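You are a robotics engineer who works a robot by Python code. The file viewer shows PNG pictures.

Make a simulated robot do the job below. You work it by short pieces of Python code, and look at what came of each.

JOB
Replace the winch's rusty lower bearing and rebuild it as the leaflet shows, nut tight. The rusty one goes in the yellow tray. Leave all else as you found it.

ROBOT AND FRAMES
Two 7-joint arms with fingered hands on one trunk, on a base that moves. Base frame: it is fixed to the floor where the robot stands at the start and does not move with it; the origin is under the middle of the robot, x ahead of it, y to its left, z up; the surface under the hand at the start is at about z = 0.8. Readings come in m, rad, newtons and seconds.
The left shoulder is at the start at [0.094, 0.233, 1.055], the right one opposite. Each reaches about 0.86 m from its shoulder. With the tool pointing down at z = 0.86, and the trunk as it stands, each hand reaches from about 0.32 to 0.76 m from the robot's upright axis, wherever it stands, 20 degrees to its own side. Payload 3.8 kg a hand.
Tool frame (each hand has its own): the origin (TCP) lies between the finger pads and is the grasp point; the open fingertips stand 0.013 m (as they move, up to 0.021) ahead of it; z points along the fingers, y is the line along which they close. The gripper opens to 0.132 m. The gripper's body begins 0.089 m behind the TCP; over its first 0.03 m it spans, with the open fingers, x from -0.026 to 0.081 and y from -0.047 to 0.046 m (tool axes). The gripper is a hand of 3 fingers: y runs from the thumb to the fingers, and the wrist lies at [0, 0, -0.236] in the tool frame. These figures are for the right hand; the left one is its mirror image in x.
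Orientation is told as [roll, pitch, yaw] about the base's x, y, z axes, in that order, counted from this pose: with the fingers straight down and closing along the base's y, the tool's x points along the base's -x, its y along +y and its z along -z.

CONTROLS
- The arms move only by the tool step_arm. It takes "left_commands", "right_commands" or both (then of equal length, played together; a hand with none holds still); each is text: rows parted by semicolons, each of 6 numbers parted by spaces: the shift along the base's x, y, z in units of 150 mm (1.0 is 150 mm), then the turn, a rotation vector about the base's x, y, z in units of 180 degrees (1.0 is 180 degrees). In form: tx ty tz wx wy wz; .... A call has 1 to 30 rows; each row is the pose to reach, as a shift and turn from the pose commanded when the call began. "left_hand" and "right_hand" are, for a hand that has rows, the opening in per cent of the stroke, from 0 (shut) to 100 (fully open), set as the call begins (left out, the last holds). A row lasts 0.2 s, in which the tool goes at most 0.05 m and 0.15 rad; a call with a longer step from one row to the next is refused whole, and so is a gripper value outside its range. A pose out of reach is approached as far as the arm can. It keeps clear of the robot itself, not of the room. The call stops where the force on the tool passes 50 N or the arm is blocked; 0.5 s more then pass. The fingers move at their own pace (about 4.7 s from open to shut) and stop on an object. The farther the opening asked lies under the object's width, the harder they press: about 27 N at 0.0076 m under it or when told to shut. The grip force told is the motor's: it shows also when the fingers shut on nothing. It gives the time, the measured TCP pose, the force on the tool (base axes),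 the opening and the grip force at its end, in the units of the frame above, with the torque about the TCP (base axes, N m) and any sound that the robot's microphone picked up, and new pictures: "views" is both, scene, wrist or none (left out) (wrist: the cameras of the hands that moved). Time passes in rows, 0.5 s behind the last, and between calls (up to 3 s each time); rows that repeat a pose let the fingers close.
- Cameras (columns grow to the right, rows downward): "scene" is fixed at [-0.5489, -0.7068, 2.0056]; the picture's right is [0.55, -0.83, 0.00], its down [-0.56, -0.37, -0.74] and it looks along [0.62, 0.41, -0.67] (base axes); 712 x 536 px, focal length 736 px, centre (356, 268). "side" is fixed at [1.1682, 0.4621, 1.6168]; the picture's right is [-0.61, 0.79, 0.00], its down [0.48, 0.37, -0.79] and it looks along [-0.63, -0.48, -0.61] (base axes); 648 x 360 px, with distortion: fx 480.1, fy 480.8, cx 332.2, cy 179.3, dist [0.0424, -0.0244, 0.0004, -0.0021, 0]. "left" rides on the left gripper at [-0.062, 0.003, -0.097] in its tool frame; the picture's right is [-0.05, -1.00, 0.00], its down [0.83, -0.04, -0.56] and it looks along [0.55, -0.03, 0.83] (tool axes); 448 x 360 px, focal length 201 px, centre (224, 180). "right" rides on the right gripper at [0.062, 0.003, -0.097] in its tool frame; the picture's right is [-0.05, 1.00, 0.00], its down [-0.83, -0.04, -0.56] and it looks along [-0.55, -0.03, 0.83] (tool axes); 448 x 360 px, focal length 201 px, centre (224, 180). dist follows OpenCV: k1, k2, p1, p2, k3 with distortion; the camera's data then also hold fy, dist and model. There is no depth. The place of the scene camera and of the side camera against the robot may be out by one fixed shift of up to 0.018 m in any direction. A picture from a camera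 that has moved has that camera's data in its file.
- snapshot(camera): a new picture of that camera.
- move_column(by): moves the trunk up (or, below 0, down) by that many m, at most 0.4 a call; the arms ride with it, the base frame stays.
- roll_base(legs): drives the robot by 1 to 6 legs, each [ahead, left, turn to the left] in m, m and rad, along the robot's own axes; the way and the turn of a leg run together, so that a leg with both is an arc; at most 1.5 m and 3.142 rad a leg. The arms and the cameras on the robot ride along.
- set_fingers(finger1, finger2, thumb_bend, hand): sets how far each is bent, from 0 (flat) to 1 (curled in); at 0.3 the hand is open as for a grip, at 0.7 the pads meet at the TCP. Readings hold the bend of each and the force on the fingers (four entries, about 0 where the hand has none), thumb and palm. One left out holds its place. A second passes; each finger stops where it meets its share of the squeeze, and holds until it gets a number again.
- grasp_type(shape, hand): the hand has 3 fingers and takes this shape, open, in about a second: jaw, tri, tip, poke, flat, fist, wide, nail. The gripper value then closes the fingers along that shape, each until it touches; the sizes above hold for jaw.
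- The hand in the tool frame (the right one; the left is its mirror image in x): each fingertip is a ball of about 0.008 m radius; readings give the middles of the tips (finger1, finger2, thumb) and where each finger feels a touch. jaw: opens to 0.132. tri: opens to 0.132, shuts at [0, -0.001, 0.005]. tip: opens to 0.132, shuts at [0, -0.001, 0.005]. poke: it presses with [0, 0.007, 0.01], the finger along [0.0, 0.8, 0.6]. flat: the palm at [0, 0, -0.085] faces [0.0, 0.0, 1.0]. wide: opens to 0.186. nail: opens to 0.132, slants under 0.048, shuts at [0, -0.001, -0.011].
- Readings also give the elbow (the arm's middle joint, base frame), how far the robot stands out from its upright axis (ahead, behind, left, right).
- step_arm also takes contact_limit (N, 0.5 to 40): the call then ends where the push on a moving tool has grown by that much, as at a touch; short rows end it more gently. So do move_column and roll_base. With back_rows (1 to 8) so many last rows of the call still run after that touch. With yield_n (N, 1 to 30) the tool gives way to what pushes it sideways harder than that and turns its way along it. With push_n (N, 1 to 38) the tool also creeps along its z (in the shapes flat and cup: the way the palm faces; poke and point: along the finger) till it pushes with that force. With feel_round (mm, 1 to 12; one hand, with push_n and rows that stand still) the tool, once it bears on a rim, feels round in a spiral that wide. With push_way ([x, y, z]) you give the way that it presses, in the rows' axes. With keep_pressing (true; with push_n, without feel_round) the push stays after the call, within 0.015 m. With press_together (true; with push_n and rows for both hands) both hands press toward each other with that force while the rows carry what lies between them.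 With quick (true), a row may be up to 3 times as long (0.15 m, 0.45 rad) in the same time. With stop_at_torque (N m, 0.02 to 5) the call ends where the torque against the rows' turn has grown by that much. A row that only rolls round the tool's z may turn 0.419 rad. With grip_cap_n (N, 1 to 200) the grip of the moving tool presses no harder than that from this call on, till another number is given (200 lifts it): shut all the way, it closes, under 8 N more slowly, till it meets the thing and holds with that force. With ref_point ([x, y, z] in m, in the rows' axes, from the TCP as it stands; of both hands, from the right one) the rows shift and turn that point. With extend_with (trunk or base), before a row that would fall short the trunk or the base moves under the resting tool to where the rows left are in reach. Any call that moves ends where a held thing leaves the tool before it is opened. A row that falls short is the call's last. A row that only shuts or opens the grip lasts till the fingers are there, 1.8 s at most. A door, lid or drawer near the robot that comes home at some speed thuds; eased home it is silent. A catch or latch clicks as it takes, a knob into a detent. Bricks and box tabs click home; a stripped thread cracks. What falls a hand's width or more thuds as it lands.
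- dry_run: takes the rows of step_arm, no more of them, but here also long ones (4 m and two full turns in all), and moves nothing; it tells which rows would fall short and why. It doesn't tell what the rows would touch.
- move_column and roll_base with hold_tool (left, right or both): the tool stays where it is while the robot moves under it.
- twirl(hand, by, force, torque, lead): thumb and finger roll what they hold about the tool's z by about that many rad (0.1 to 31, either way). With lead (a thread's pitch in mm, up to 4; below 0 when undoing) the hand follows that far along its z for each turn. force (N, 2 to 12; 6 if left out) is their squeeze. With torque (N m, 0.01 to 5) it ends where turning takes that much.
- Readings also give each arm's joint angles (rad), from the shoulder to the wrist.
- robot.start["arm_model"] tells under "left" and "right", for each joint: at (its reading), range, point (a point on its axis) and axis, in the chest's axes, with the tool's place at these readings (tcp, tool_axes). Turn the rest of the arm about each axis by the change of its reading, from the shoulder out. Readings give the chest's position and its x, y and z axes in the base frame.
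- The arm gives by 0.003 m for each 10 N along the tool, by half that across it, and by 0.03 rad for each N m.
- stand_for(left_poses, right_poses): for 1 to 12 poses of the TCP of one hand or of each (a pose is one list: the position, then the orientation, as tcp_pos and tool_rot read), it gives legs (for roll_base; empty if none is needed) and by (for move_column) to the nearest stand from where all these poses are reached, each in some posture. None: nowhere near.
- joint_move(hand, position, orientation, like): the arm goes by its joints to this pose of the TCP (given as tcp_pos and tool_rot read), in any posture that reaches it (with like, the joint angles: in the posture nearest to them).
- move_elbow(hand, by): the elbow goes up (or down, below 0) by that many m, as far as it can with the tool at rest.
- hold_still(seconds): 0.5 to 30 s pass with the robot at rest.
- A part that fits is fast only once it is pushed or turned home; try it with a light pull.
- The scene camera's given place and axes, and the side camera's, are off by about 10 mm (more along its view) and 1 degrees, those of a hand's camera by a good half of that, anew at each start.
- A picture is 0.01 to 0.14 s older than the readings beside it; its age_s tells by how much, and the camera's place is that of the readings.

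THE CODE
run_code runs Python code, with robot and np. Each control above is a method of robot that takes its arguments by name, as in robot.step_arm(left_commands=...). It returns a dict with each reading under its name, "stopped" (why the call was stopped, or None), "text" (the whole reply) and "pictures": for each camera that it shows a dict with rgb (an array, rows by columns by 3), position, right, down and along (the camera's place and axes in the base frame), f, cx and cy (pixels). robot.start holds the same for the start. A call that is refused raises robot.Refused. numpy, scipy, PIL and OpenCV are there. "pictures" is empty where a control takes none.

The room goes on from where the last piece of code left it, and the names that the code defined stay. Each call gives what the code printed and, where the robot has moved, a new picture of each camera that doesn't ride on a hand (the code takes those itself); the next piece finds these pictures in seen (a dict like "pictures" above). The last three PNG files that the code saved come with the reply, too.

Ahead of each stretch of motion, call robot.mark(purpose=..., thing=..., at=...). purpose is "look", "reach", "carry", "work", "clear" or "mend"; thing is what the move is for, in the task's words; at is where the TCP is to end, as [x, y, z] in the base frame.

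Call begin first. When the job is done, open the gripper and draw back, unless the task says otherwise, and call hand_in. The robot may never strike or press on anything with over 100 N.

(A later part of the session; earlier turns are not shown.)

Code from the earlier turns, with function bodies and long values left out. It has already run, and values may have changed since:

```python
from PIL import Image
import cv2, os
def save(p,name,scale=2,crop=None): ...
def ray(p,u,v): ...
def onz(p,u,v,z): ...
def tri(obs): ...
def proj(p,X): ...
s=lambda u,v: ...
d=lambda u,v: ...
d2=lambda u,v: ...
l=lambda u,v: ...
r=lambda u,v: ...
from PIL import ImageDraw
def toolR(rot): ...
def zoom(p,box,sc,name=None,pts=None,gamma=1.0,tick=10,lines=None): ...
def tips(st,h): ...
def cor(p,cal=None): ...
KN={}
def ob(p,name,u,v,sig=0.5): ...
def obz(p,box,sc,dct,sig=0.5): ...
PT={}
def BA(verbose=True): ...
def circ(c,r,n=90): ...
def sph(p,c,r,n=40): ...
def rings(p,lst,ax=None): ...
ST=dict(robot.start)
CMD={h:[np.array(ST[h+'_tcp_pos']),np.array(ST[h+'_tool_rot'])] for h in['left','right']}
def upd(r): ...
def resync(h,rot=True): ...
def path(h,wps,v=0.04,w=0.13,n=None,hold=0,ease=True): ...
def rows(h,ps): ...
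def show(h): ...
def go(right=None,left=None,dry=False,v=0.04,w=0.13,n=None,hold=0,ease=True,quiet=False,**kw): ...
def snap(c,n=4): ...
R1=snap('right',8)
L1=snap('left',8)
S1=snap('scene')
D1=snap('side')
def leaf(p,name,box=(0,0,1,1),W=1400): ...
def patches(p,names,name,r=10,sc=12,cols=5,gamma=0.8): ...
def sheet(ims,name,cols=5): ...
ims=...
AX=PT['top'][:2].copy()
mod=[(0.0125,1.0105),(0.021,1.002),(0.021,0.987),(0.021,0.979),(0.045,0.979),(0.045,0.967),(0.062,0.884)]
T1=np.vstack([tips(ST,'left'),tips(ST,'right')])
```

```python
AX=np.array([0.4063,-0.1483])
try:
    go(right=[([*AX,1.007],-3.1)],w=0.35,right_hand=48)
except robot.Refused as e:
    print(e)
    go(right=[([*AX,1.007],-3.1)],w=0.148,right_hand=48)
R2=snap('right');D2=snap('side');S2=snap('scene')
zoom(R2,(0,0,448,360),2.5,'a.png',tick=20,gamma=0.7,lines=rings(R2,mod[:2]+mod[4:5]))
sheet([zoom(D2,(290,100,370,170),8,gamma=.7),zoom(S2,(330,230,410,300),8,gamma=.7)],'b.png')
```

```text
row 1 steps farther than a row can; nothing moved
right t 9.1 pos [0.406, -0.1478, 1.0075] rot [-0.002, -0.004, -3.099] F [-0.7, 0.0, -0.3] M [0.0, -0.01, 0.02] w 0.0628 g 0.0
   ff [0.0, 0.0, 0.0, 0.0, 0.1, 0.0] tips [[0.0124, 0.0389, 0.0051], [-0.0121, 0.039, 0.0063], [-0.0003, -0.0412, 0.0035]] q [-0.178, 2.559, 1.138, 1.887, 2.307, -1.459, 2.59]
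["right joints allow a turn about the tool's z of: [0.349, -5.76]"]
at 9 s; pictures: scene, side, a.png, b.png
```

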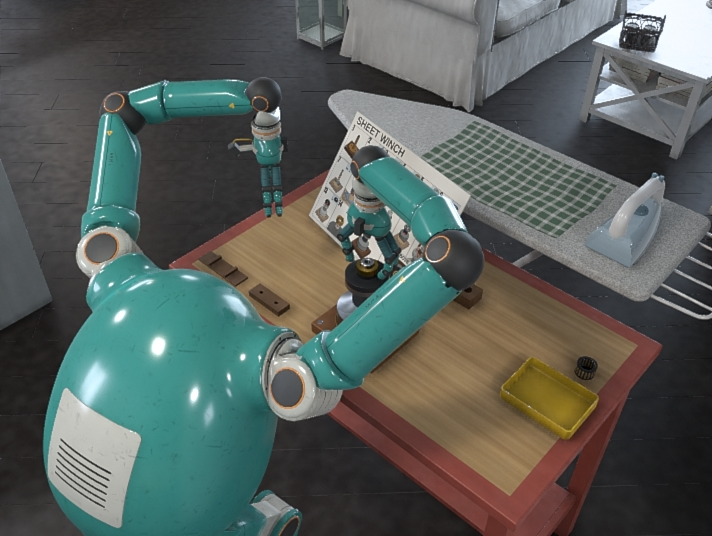

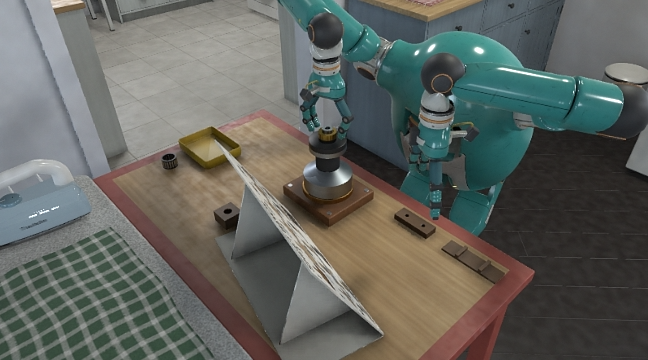

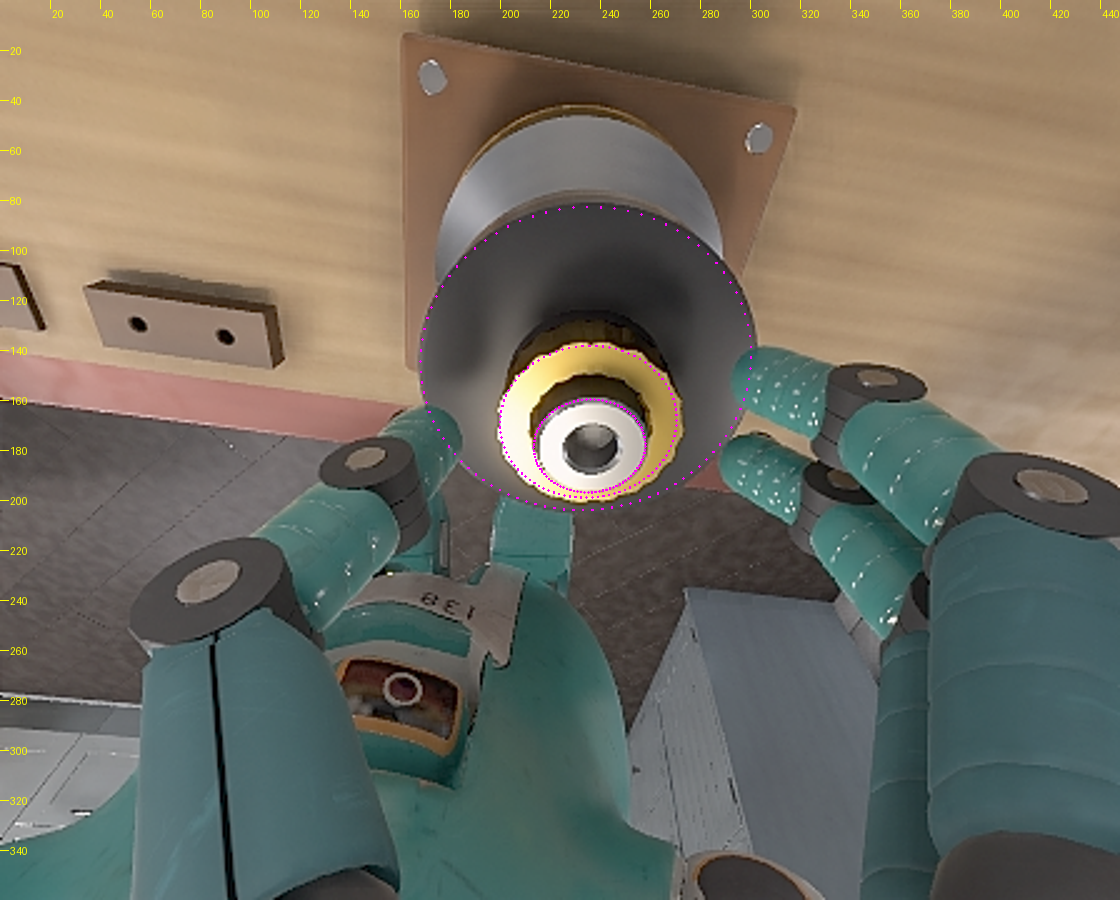

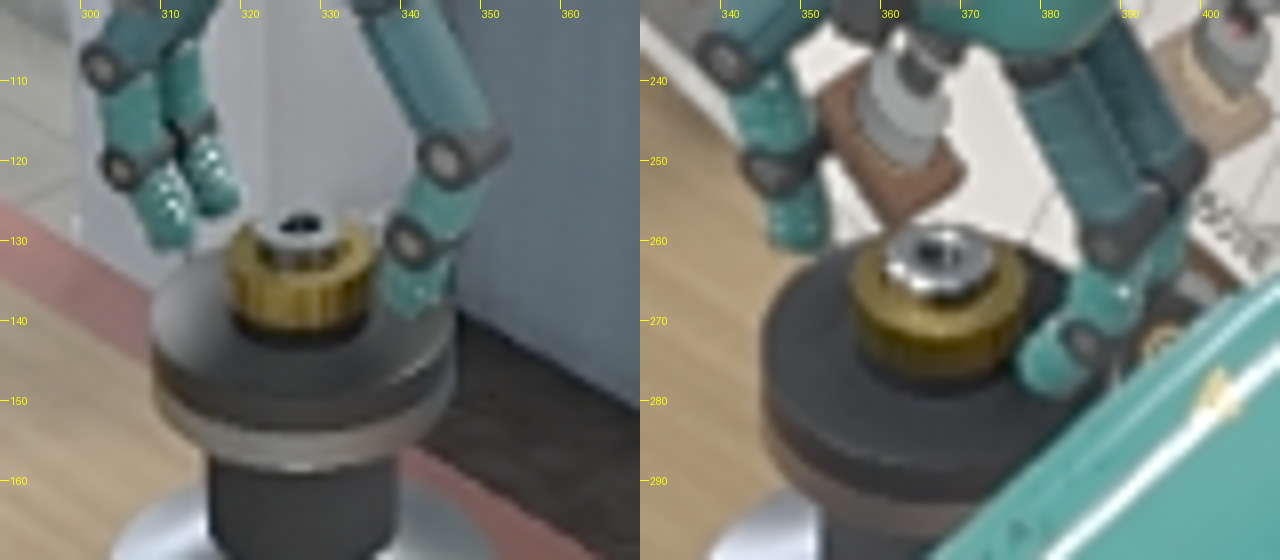

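```python
obz(R2,(0,0),2.5,{'bFL':(432,77),'bFR':(759,137),'h1':(225,337),'h2':(138,324),'top':(591,448)},0.4)
BA()
AX=PT['top'][:2].copy();print(AX)
go(right=[([*AX,0.9995],None)],right_hand=40,quiet=True)
go(right=[(None,None)],right_hand=0)
print(ST['text'])
R3=snap('right');zoom(R3,(140,90,340,250),5,'a.png',gamma=0.7)
```

```text
scene [13.   7.2 -1.8] [ 0.02  0.99 -0.12]
side [-8.5  8.9  2.4] [ 0.1  -0.02  0.2 ]
left [ 5.6  3.4 16.1] [-0.23 -0.11 -0.37]
right [-7.5  0.1 -1.2] [ 0.28 -0.33  0.15]
bFL [ 0.4837 -0.0853  0.8297]
bFR [ 0.4586 -0.2335  0.8296]
bNL [ 0.3546 -0.0635  0.8297]
bNR [ 0.3298 -0.212   0.8297]
h1 [0.3604 0.0633 0.8143]
h2 [0.3686 0.1131 0.8139]
h3 [ 0.6273 -0.2881  0.8282]
iNR [ 0.2118 -0.583   0.7986]
lBL [0.6745 0.1978 0.8025]
lBR [ 0.5157 -0.1948  0.8023]
lTL [0.8133 0.1389 1.0637]
lTR [ 0.6558 -0.2491  1.0651]
top [ 0.406  -0.1484  1.0098]
rms 0.4241625377858847 []
[ 0.40599761 -0.14837488]
["right joints allow a turn about the tool's z of: [0.349, -5.76]"]
right t 11.2 pos [0.4065, -0.1486, 0.9998] rot [-0.002, -0.004, -3.097] F [-0.3, -1.1, -0.2] M [-0.02, 0.01, -0.05] w 0.0369 g 25.4
   ff [11.7, 11.0, 0.0, 0.1, 21.2, 0.0] tips [[0.0126, 0.0235, 0.0044], [-0.0118, 0.0233, 0.0045], [-0.0002, -0.0274, 0.0039]] q [-0.187, 2.559, 1.129, 1.902, 2.297, -1.438, 2.592]
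["right joints allow a turn about the tool's z of: [0.349, -5.76]"]
time: 11.2
left_tcp_pos: [0.4788, 0.1516, 1.0203]
left_tool_rot: [-0.001, 0.003, 2.299]
left_contact_force: [0.8, -0.5, 0.4]
left_mean force: [-0.04, -0.06, -0.07]
left_moment: [-0.01, 0.06, -0.01]
left_width: 0.1321
left_grip_force: 0.1
left_shape: jaw
left_bend: [0.3, 0.3, 0.3]
left_finger forces: [0.1, 0.0, 0.0, 0.0, 0.0, 0.0]
left_fingertips: [[-0.012, 0.0743, 0.0057], [0.0119, 0.0741, 0.0046], [-0.0006, -0.0748, 0.0043]]
left_joint angles: [2.487, 1.203, -1.471, 1.763, -1.089, 1.696, 1.845]
left_elbow: [0.3238, 0.4038, 1.2036]
right_tcp_pos: [0.4065, -0.1486, 0.9998]
right_tool_rot: [-0.002, -0.004, -3.097]
right_contact_force: [-0.3, -1.1, -0.2]
right_mean force: [-0.11, -0.77, 0.11]
right_moment: [-0.02, 0.01, -0.05]
right_width: 0.0369
right_grip_force: 25.4
right_shape: jaw
right_bend: [0.61, 0.61, 0.57]
right_finger forces: [11.7, 11.0, 0.0, 0.1, 21.2, 0.0]
right_fingertips: [[0.0126, 0.0235, 0.0044], [-0.0118, 0.0233, 0.0045], [-0.0002, -0.0274, 0.0039]]
right_touch: [[0.0097, 0.0193, 0.005], [-0.0099, 0.0177, 0.0039], [0.0, -0.0216, 0.0027]]
right_joint angles: [-0.187, 2.559, 1.129, 1.902, 2.297, -1.438, 2.592]
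right_elbow: [0.2473, -0.398, 1.2545]
right joints allow a turn about the tool's z of: [0.349, -5.76]
trunk travel left (down, up): [-0.348, 0.134]
robot x, y, heading: [-0.0013, 0.0018, 0.001]
stands out: [0.55, 0.28, 0.471, 0.473]
chest position: [0.0474, 0.0002, 1.0465]
chest axes: [[0.8723, 0.0, -0.4889], [0.0, 1.0, 0.0001], [0.4889, -0.0001, 0.8723]]
at 11 s; pictures: scene, side, a.png
```

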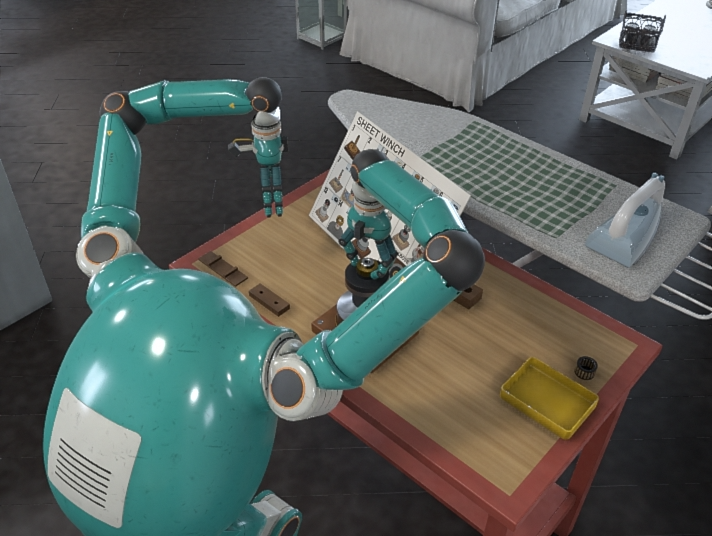

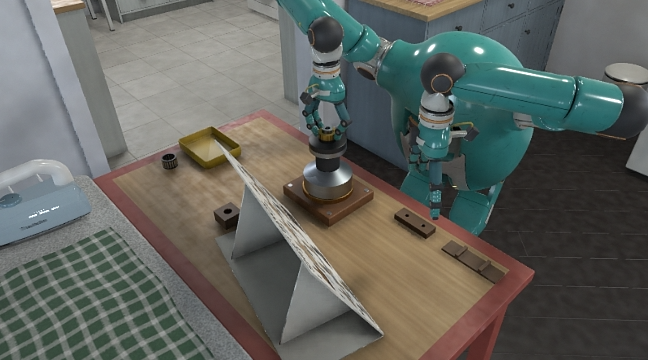

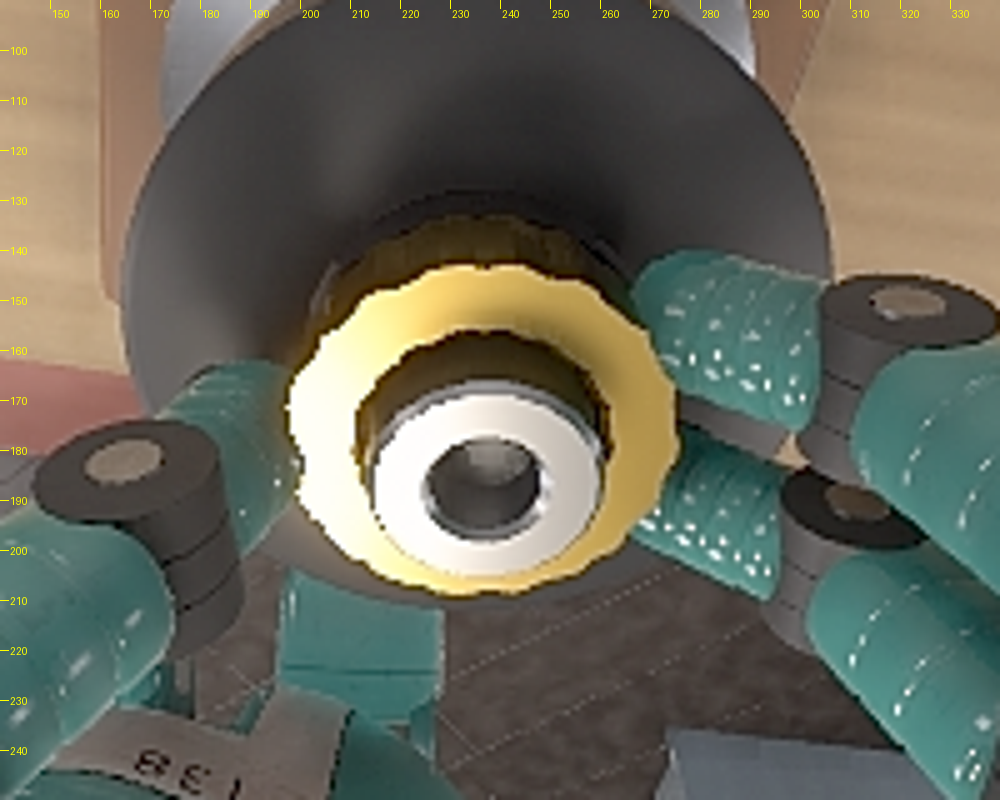

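```python
robot.mark(purpose='work',thing='nut',at=[*AX,1.003])
go(right=[([*AX,1.0],-2.1)],w=0.14,stop_at_torque=2.0)
R4=snap('right');zoom(R4,(140,90,340,250),5,'a.png',gamma=0.7)
```

```text
right t 13.4 pos [0.4075, -0.1501, 0.9994] rot [0.002, 0.001, -2.1] F [2.1, -2.4, -0.7] M [-0.04, 0.0, -0.06] w 0.0369 g 26.9
   ff [13.0, 13.5, 0.0, 0.1, 23.6, 0.0] tips [[0.0126, 0.0235, 0.0044], [-0.0118, 0.0233, 0.0045], [-0.0002, -0.0274, 0.0039]] q [-0.302, 2.534, 1.272, 1.902, 2.231, -1.496, 1.648]
["right joints allow a turn about the tool's z of: [1.396, -4.712]"]
at 13 s; pictures: scene, side, a.png
```

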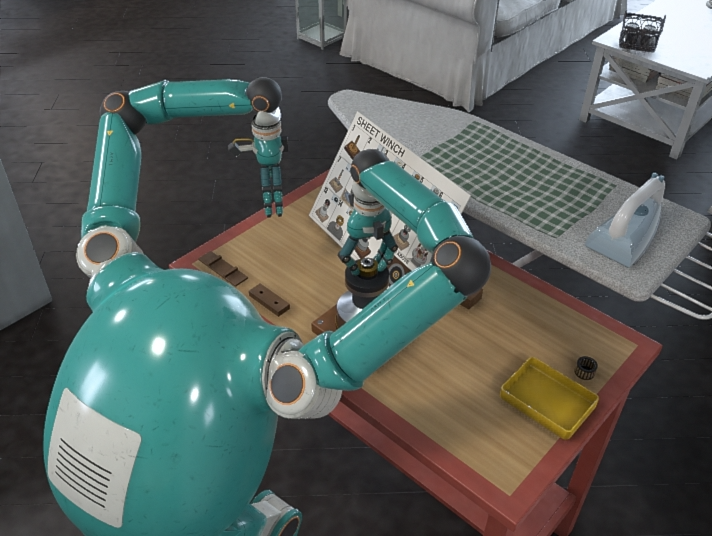

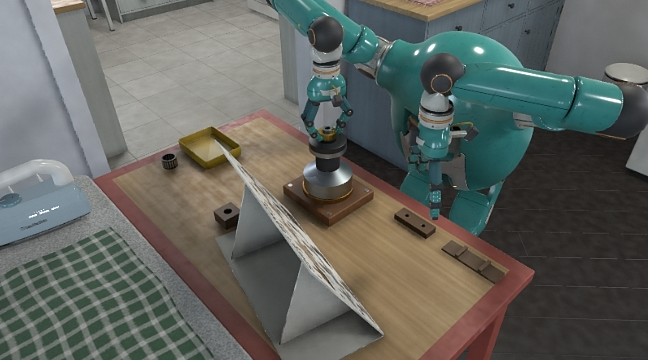

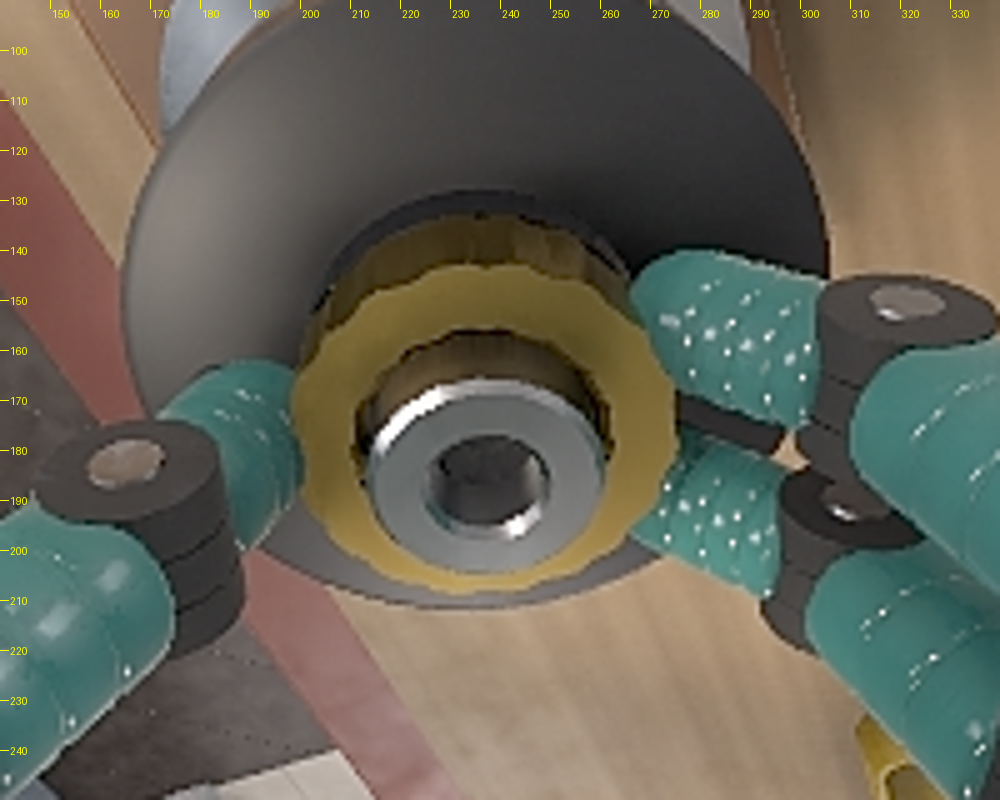

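```python
try:
    go(right=[([*AX,1.002],2.5)],w=0.38,hold=2)
except robot.Refused as e:
    print(e)
    go(right=[(None,2.5)],w=0.38,hold=2)
print(ST['right_mean force'])
R5=snap('right');zoom(R5,(140,90,340,250),5,'a.png',gamma=0.7)
D2=snap('side');S2=snap('scene')
sheet([zoom(D2,(290,100,370,170),8,gamma=.7),zoom(S2,(330,230,410,300),8,gamma=.7)],'b.png')
```

```text
right t 16.6 pos [0.4066, -0.149, 1.0011] rot [0.001, 0.0, 2.504] F [-0.8, 3.3, -0.9] M [0.01, 0.02, -0.04] w 0.0359 g 27.0
   ff [12.4, 12.8, 0.1, 0.0, 25.2, 0.1] tips [[0.0126, 0.0235, 0.0044], [-0.0118, 0.0233, 0.0045], [-0.0002, -0.0274, 0.0039]] q [-0.723, 2.527, 1.791, 1.897, 2.053, -1.714, -2.82]
["right joints allow a turn about the tool's z of: [5.934, -0.175]"]
[-1.66, 1.43, -1.11]
at 17 s; pictures: scene, side, a.png, b.png
```

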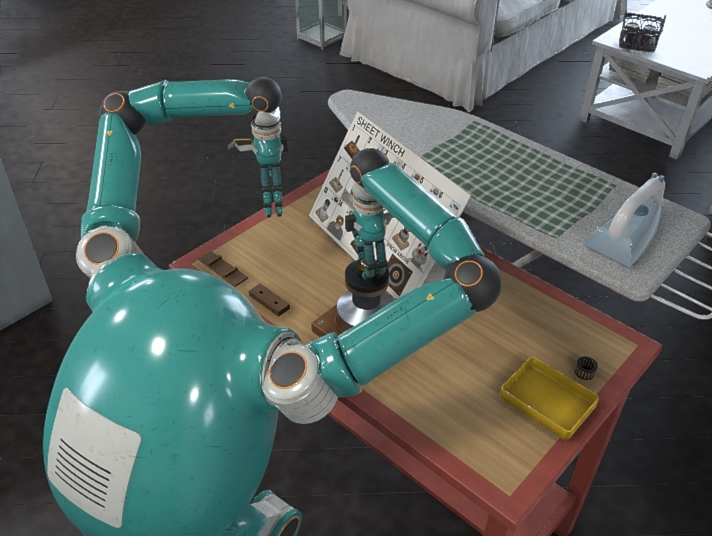

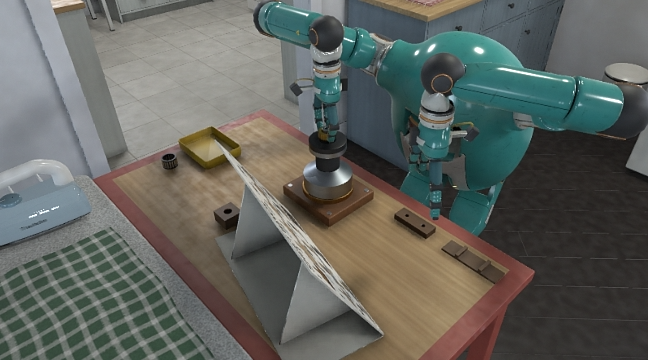

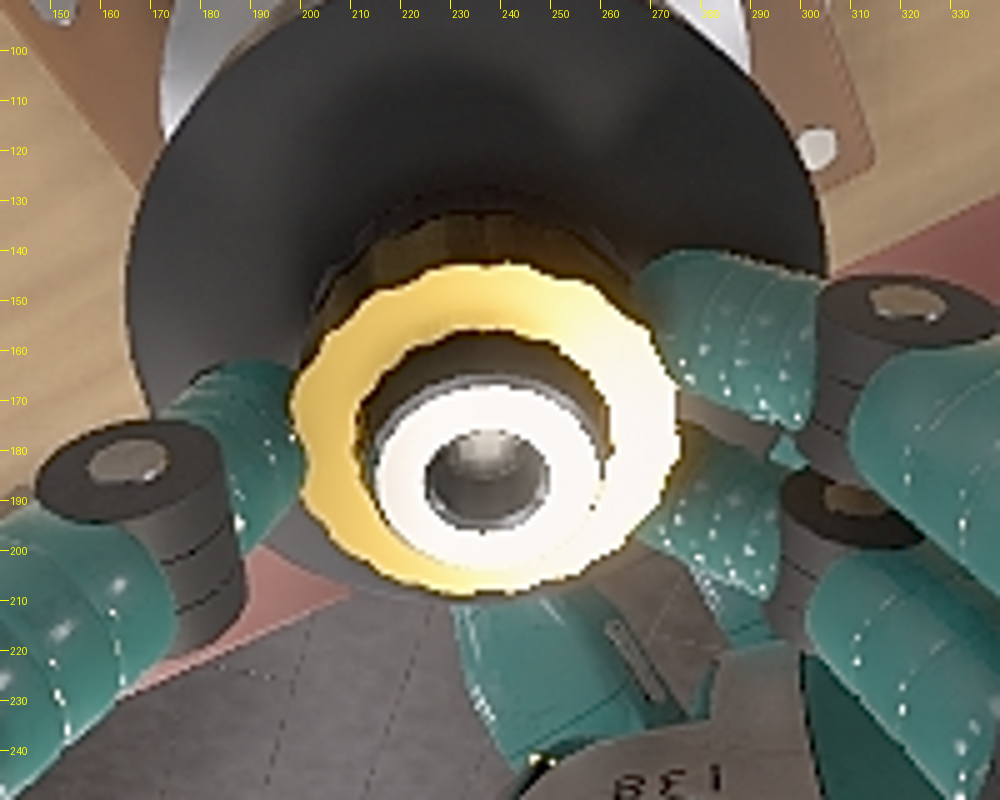

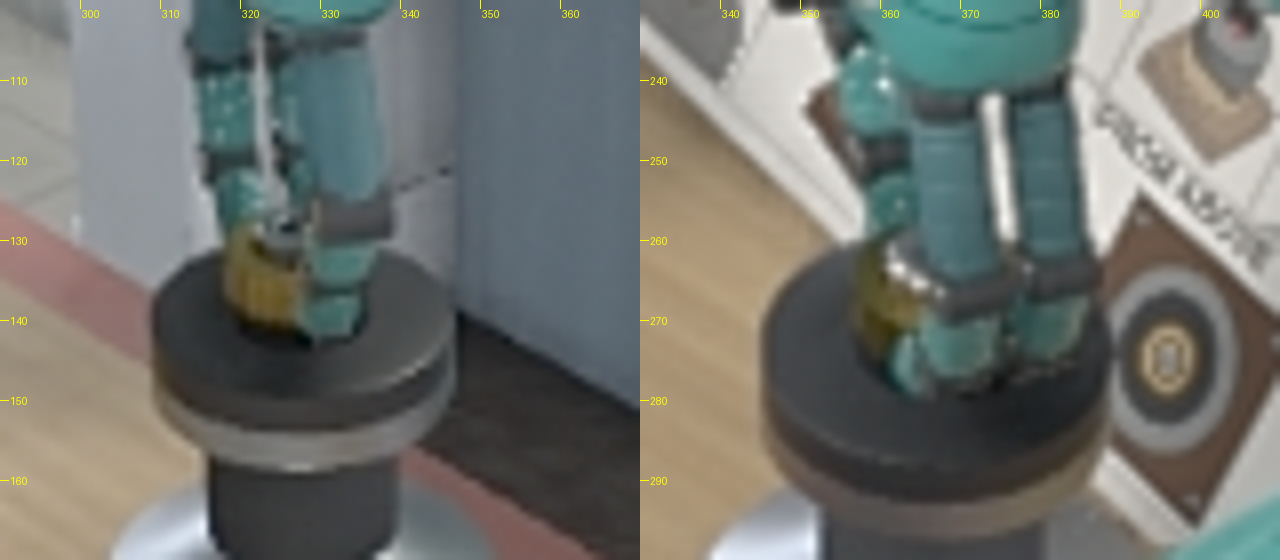

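```python
go(right=[([*AX,1.0035],None)],hold=2)
print(ST['right_mean force'])
```

```text
right t 17.3 pos [0.4066, -0.149, 1.0013] rot [0.001, 0.0, 2.504] F [-1.1, 1.7, -2.5] M [-0.03, 0.03, -0.06] w 0.036 g 27.0
   ff [12.2, 12.7, 0.0, 0.1, 25.2, 0.0] tips [[0.0126, 0.0235, 0.0044], [-0.0118, 0.0233, 0.0045], [-0.0002, -0.0274, 0.0039]] q [-0.721, 2.527, 1.791, 1.897, 2.053, -1.714, -2.819]
["right joints allow a turn about the tool's z of: [5.934, -0.175]"]
[-1.47, 2.35, -2.63]
at 17 s; pictures: scene, side
```

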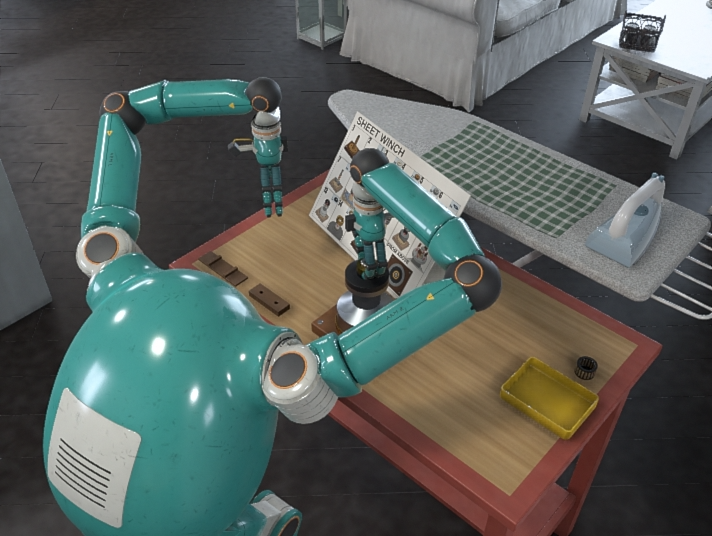

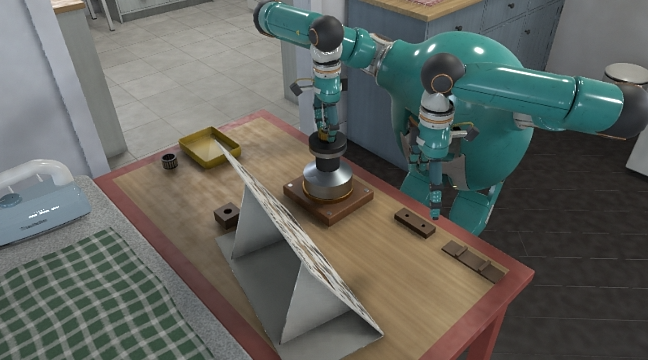

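```python
def go(right=None,left=None,dry=False,v=0.04,w=0.145,n=None,hold=0,pre=0,ease=True,quiet=False,**kw):
    W={h:x for h,x in(('right',right),('left',left)) if x is not None}
    m=max(len(path(h,x,v,w,n,0,ease)) for h,x in W.items())
    PS={h:np.vstack([np.r_[CMD[h][0],CMD[h][1]][None]]*pre+[path(h,x,v,w,m,hold,ease)]) for h,x in W.items()}
    return play(PS,dry,quiet,**kw)
def play(PS,dry=False,quiet=False,**kw):
    a={h+'_commands':rows(h,ps) for h,ps in PS.items()}
    if dry:
        r=robot.dry_run(**a);print(len(list(PS.values())[0]),r['text']);return r
    for h in PS: ST.pop(h+'_mean force',None);ST.pop(h+'_touch',None)
    r=upd(robot.step_arm(**a,**kw))
    for h,ps in PS.items():
        CMD[h]=[ps[-1,:3].copy(),ps[-1,3:].copy()]
        if r['stopped'] or any(k in kw for k in('push_n','yield_n')): resync(h)
        if not quiet: show(h);print('    meanF',ST.get(h+'_mean force'),'touch',ST.get(h+'_touch'))
    if r['stopped']: print('STOPPED',r['stopped'])
    extra=[ln for ln in r['text'].split('\n') if not ln.startswith(('left_','right_','time','trunk','robot x','stands','chest')) and not(quiet and 'joints allow' in ln)]
    if extra: print(extra)
    return r
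NUTTURN=5.6
def undo_stroke(z):
    global NUTTURN
    go(right=[([*AX,z],-3.2)],w=0.41,pre=1,right_hand=39,quiet=True)
    go(right=[([*AX,z+0.0045],2.5)],w=0.41,pre=1,hold=2,right_hand=0);NUTTURN+=5.7
go(right=[(None,None)],right_hand=39)
go(right=[([*AX,1.0012],-3.2)],w=0.41)
go(right=[(None,None)],right_hand=0)
go(right=[([*AX,1.0057],2.5)],w=0.41,hold=2);NUTTURN+=5.7
R5=snap('right');zoom(R5,(140,90,340,250),5,'a.png',gamma=0.7)
```

```text
right t 18.5 pos [0.4086, -0.1484, 1.0046] rot [-0.002, 0.006, 2.501] F [0.0, 1.0, 0.2] M [0.03, 0.0, 0.0] w 0.0514 g 0.1
   ff [0.0, 0.0, 0.0, 0.0, 0.0, 0.1] tips [[0.0125, 0.0344, 0.0055], [-0.0116, 0.0333, 0.0058], [-0.0005, -0.0352, 0.0041]] q [-0.717, 2.527, 1.792, 1.892, 2.053, -1.719, -2.82]
    meanF [-0.76, 1.09, -1.91] touch None
["right joints allow a turn about the tool's z of: [5.934, -0.175]"]
right t 22.1 pos [0.4071, -0.1495, 1.0026] rot [-0.003, 0.001, 3.085] F [-0.3, -0.8, 0.3] M [-0.02, -0.02, 0.0] w 0.0514 g 0.0
   ff [0.0, 0.0, 0.0, 0.0, 0.0, 0.1] tips [[0.0125, 0.0344, 0.0055], [-0.0116, 0.0333, 0.0058], [-0.0005, -0.0352, 0.0041]] q [-0.18, 2.559, 1.129, 1.897, 2.299, -1.443, 2.691]
    meanF None touch None
["right joints allow a turn about the tool's z of: [0.175, -5.934]"]
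right t 23.3 pos [0.4067, -0.1469, 1.0007] rot [-0.001, -0.001, 3.085] F [-0.9, 1.3, 0.4] M [-0.05, 0.02, 0.03] w 0.0354 g 26.7
   ff [13.6, 12.2, 0.0, 0.0, 26.0, 0.1] tips [[0.0118, 0.0231, 0.0056], [-0.0115, 0.024, 0.0049], [0.0004, -0.0282, 0.0045]] q [-0.18, 2.56, 1.127, 1.899, 2.3, -1.442, 2.693]
    meanF [-0.22, 0.61, 0.23] touch [[0.0087, 0.0201, 0.0046], [-0.0083, 0.0204, 0.005], [0.0003, -0.0218, 0.0042]]
["right joints allow a turn about the tool's z of: [0.175, -5.934]"]
right t 26.8 pos [0.4076, -0.1478, 1.0039] rot [-0.003, -0.007, 2.503] F [-1.0, 5.3, -5.6] M [0.01, 0.08, -0.01] w 0.036 g 27.0
   ff [12.1, 13.1, 0.1, 0.0, 26.3, 0.1] tips [[0.0118, 0.0231, 0.0056], [-0.0115, 0.024, 0.0049], [0.0004, -0.0282, 0.0045]] q [-0.744, 2.529, 1.822, 1.894, 2.049, -1.726, -2.817]
    meanF [-0.09, 4.31, -5.76] touch [[0.0089, 0.0199, 0.0051], [-0.0086, 0.0199, 0.0044], [0.001, -0.0216, 0.0037]]
["right joints allow a turn about the tool's z of: [5.934, -0.175]"]
at 27 s; pictures: scene, side, a.png
```

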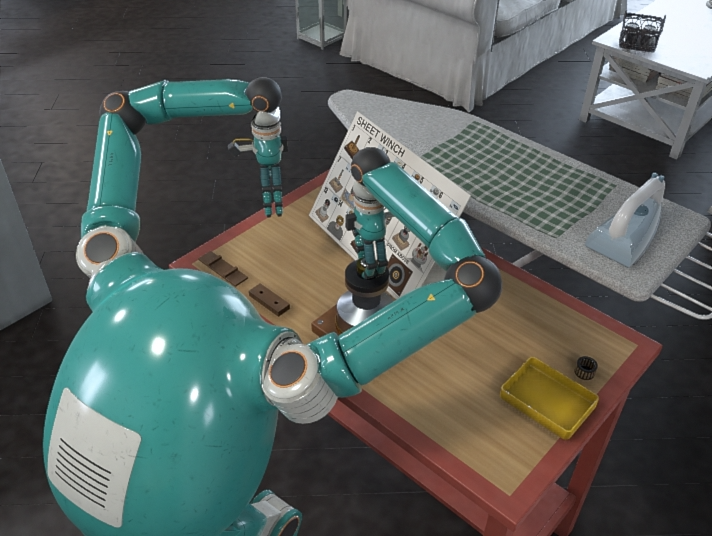

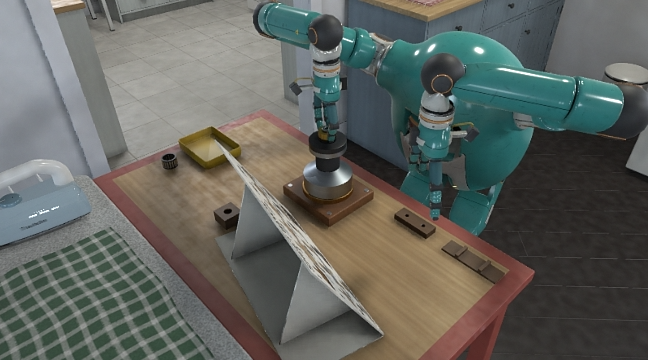

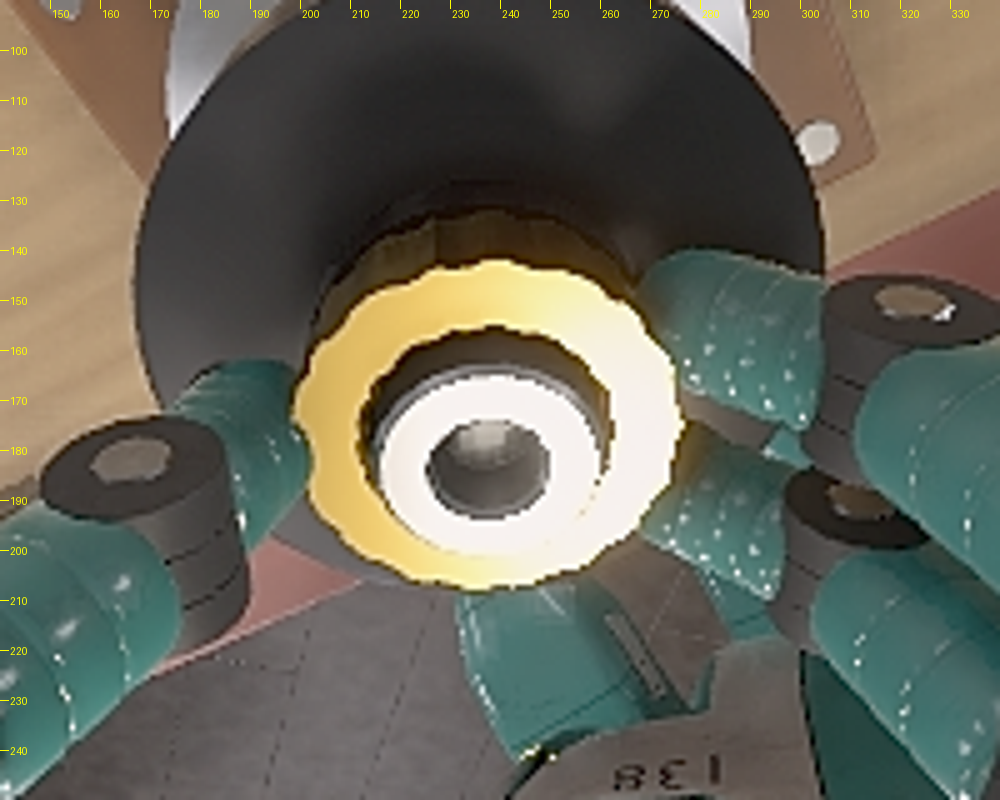

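```python
z=1.0029
for k in range(4):
    go(right=[(None,None)],right_hand=39,quiet=True)
    go(right=[([*AX,z],-3.2)],w=0.41,quiet=True)
    go(right=[(None,None)],right_hand=0,quiet=True)
    r=go(right=[([*AX,z+0.0045],2.5)],w=0.41,hold=2);NUTTURN+=5.7
    if r['stopped'] or ST['right_mean force'][2]>-2.3: break
    z+=0.0017
print(NUTTURN,z)
R5=snap('right');zoom(R5,(140,90,340,250),5,'a.png',gamma=0.7)
```

```text
right t 37.5 pos [0.4075, -0.1479, 1.0044] rot [-0.002, -0.003, 2.504] F [-2.3, 2.1, -5.6] M [0.0, 0.03, -0.04] w 0.0348 g 26.9
   ff [12.8, 12.9, 0.0, 0.0, 25.4, 0.0] tips [[0.0122, 0.0232, 0.005], [-0.0121, 0.023, 0.0053], [0.0003, -0.0281, 0.0042]] q [-0.679, 2.522, 1.747, 1.888, 2.075, -1.7, -2.838]
    meanF [-2.01, 2.49, -5.47] touch [[0.0095, 0.0189, 0.0052], [-0.0089, 0.0191, 0.0052], [-0.0002, -0.0225, 0.004]]
["right joints allow a turn about the tool's z of: [5.934, -0.175]"]
right t 48.1 pos [0.4054, -0.1469, 1.0058] rot [0.003, -0.003, 2.502] F [-1.3, 6.8, -4.5] M [0.04, 0.0, -0.02] w 0.0365 g 26.8
   ff [12.6, 13.2, 0.1, 0.1, 27.6, 0.1] tips [[0.0116, 0.0247, 0.0049], [-0.0113, 0.0242, 0.0045], [0.0, -0.0274, 0.003]] q [-0.674, 2.527, 1.747, 1.885, 2.077, -1.705, -2.831]
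    meanF [-0.57, 6.37, -5.51] touch [[0.009, 0.0201, 0.005], [-0.0079, 0.0198, 0.0052], [0.0015, -0.0223, 0.0031]]
["right joints allow a turn about the tool's z of: [5.934, -0.175]"]
right t 58.7 pos [0.4074, -0.1502, 1.0096] rot [-0.003, -0.002, 2.501] F [-0.1, -0.1, -1.7] M [-0.01, 0.0, 0.02] w 0.0351 g 26.9
   ff [14.0, 12.9, 0.0, 0.0, 26.3, 0.0] tips [[0.0121, 0.0253, 0.0051], [-0.0122, 0.0242, 0.0044], [-0.0001, -0.0268, 0.0035]] q [-0.66, 2.522, 1.738, 1.878, 2.086, -1.705, -2.84]
    meanF [-0.31, 0.22, -0.89] touch [[0.0096, 0.0211, 0.0048], [-0.0089, 0.0196, 0.0051], [-0.0003, -0.0213, 0.0043]]
["right joints allow a turn about the tool's z of: [5.934, -0.175]"]
28.4 1.0063
at 59 s; pictures: scene, side, a.png
```

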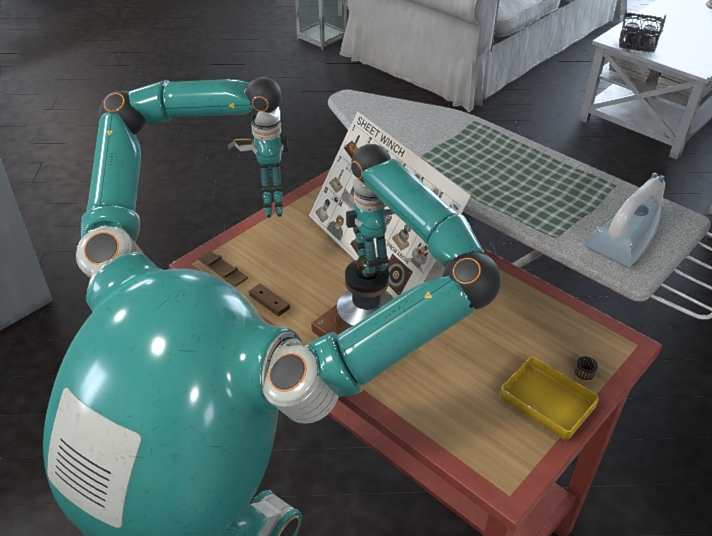

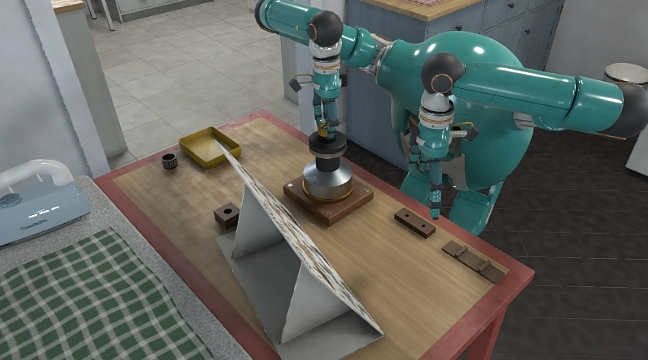

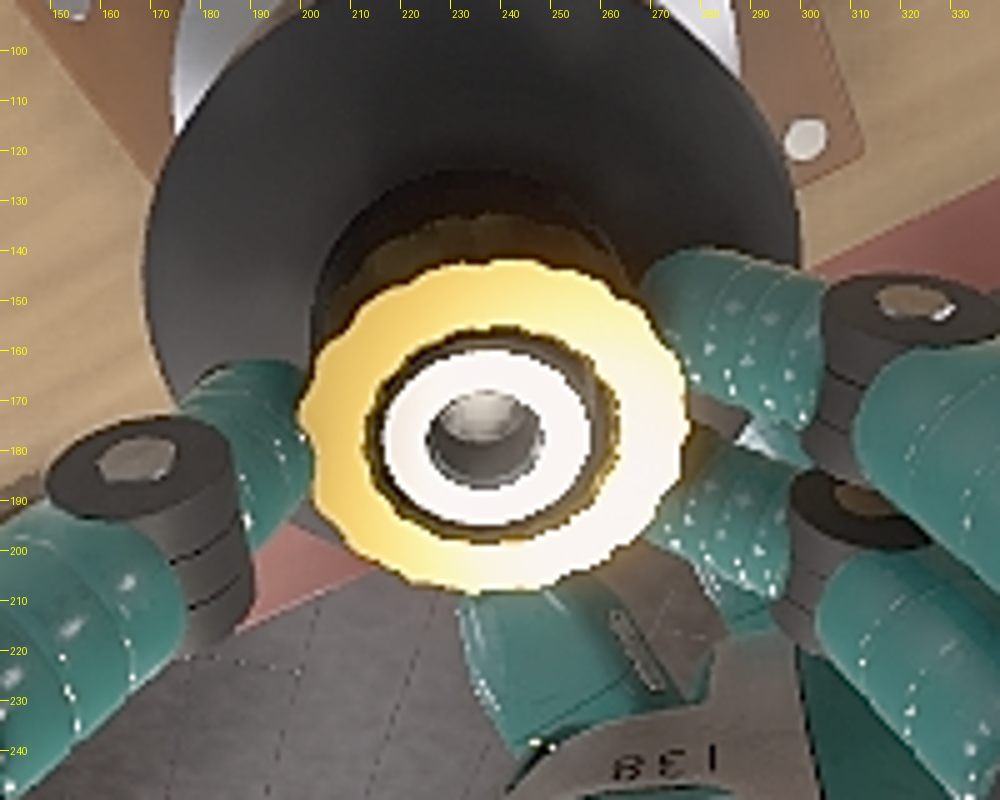

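```python
NUT=np.array([0.30,-0.47])
robot.mark(purpose='carry',thing='nut',at=[*NUT,0.812])
go(right=[([*AX,1.045],None)],contact_limit=8)
if not ST['stopped']:
    wp=[([0.39,-0.21,1.055],2.25),([0.32,-0.42,0.93],1.5),([*NUT,0.86],1.25),([*NUT,0.822],1.2)]
    r=go(right=wp,dry=True)
    if 'every row' in r['text']:
        go(right=wp)
        go(right=[([*NUT,0.806],None)],v=0.003,contact_limit=3)
R6=snap('right');zoom(R6,(0,0,448,360),2.5,'a.png',gamma=0.8,tick=20)
D2=snap('side');S2=snap('scene')
sheet([zoom(D2,(290,100,370,170),8,gamma=.7),zoom(S2,(330,230,410,300),8,gamma=.7)],'b.png')
```

```text
right t 60.4 pos [0.4063, -0.1478, 1.0458] rot [-0.003, -0.002, 2.5] F [-0.6, -0.4, -1.3] M [-0.01, -0.03, -0.01] w 0.0351 g 27.3
   ff [14.0, 12.9, 0.0, 0.0, 26.2, 0.0] tips [[0.0121, 0.0253, 0.0051], [-0.0122, 0.0242, 0.0044], [-0.0001, -0.0268, 0.0035]] q [-0.621, 2.545, 1.785, 1.796, 2.124, -1.792, -2.85]
    meanF None touch [[0.0098, 0.0194, 0.0051], [-0.009, 0.0199, 0.0054], [0.0002, -0.0211, 0.004]]
["right joints allow a turn about the tool's z of: [5.934, -0.175]"]
13 every row is in reach
right fingertips at the last pose, as now bent (base frame): [[0.273, -0.473, 0.817], [0.283, -0.451, 0.817], [0.326, -0.481, 0.818]]
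right t 63.4 pos [0.2998, -0.4697, 0.8205] rot [0.0, -0.002, 1.2] F [0.0, 0.2, -1.0] M [-0.05, -0.02, -0.01] w 0.0351 g 26.8
   ff [14.0, 12.9, 0.1, 0.0, 26.0, 0.0] tips [[0.0121, 0.0253, 0.0051], [-0.0122, 0.0242, 0.0044], [-0.0001, -0.0268, 0.0035]] q [-0.819, 1.506, 1.196, 2.197, 1.663, -1.412, -2.368]
    meanF None touch [[0.0097, 0.0194, 0.0052], [-0.0082, 0.018, 0.0051], [0.0007, -0.0209, 0.0046]]
["right joints allow a turn about the tool's z of: [5.411, -0.524]"]
right t 64.9 pos [0.2996, -0.47, 0.8145] rot [0.0, 0.0, 1.2] F [-0.3, 0.6, -1.0] M [-0.01, 0.04, -0.01] w 0.0354 g 26.9
   ff [16.1, 12.5, 0.0, 0.0, 26.8, 0.0] tips [[0.0123, 0.0245, 0.0058], [-0.0122, 0.0242, 0.0044], [-0.0001, -0.0268, 0.0035]] q [-0.819, 1.515, 1.173, 2.194, 1.651, -1.393, -2.368]
    meanF None touch [[0.0101, 0.0198, 0.0065], [-0.0082, 0.0186, 0.005], [-0.0008, -0.0211, 0.0037]]
STOPPED stopped in row 5 (right hand): the force on the tool changed by as much as was asked; the commanded pose now lies on the row's line, as far along as the tool got
["right joints allow a turn about the tool's z of: [5.236, -0.524]", "stopped in row 5 (right hand): the force on the tool changed by as much as was asked; the commanded pose now lies on the row's line, as far along as the tool got"]
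at 65 s; pictures: scene, side, a.png, b.png
```

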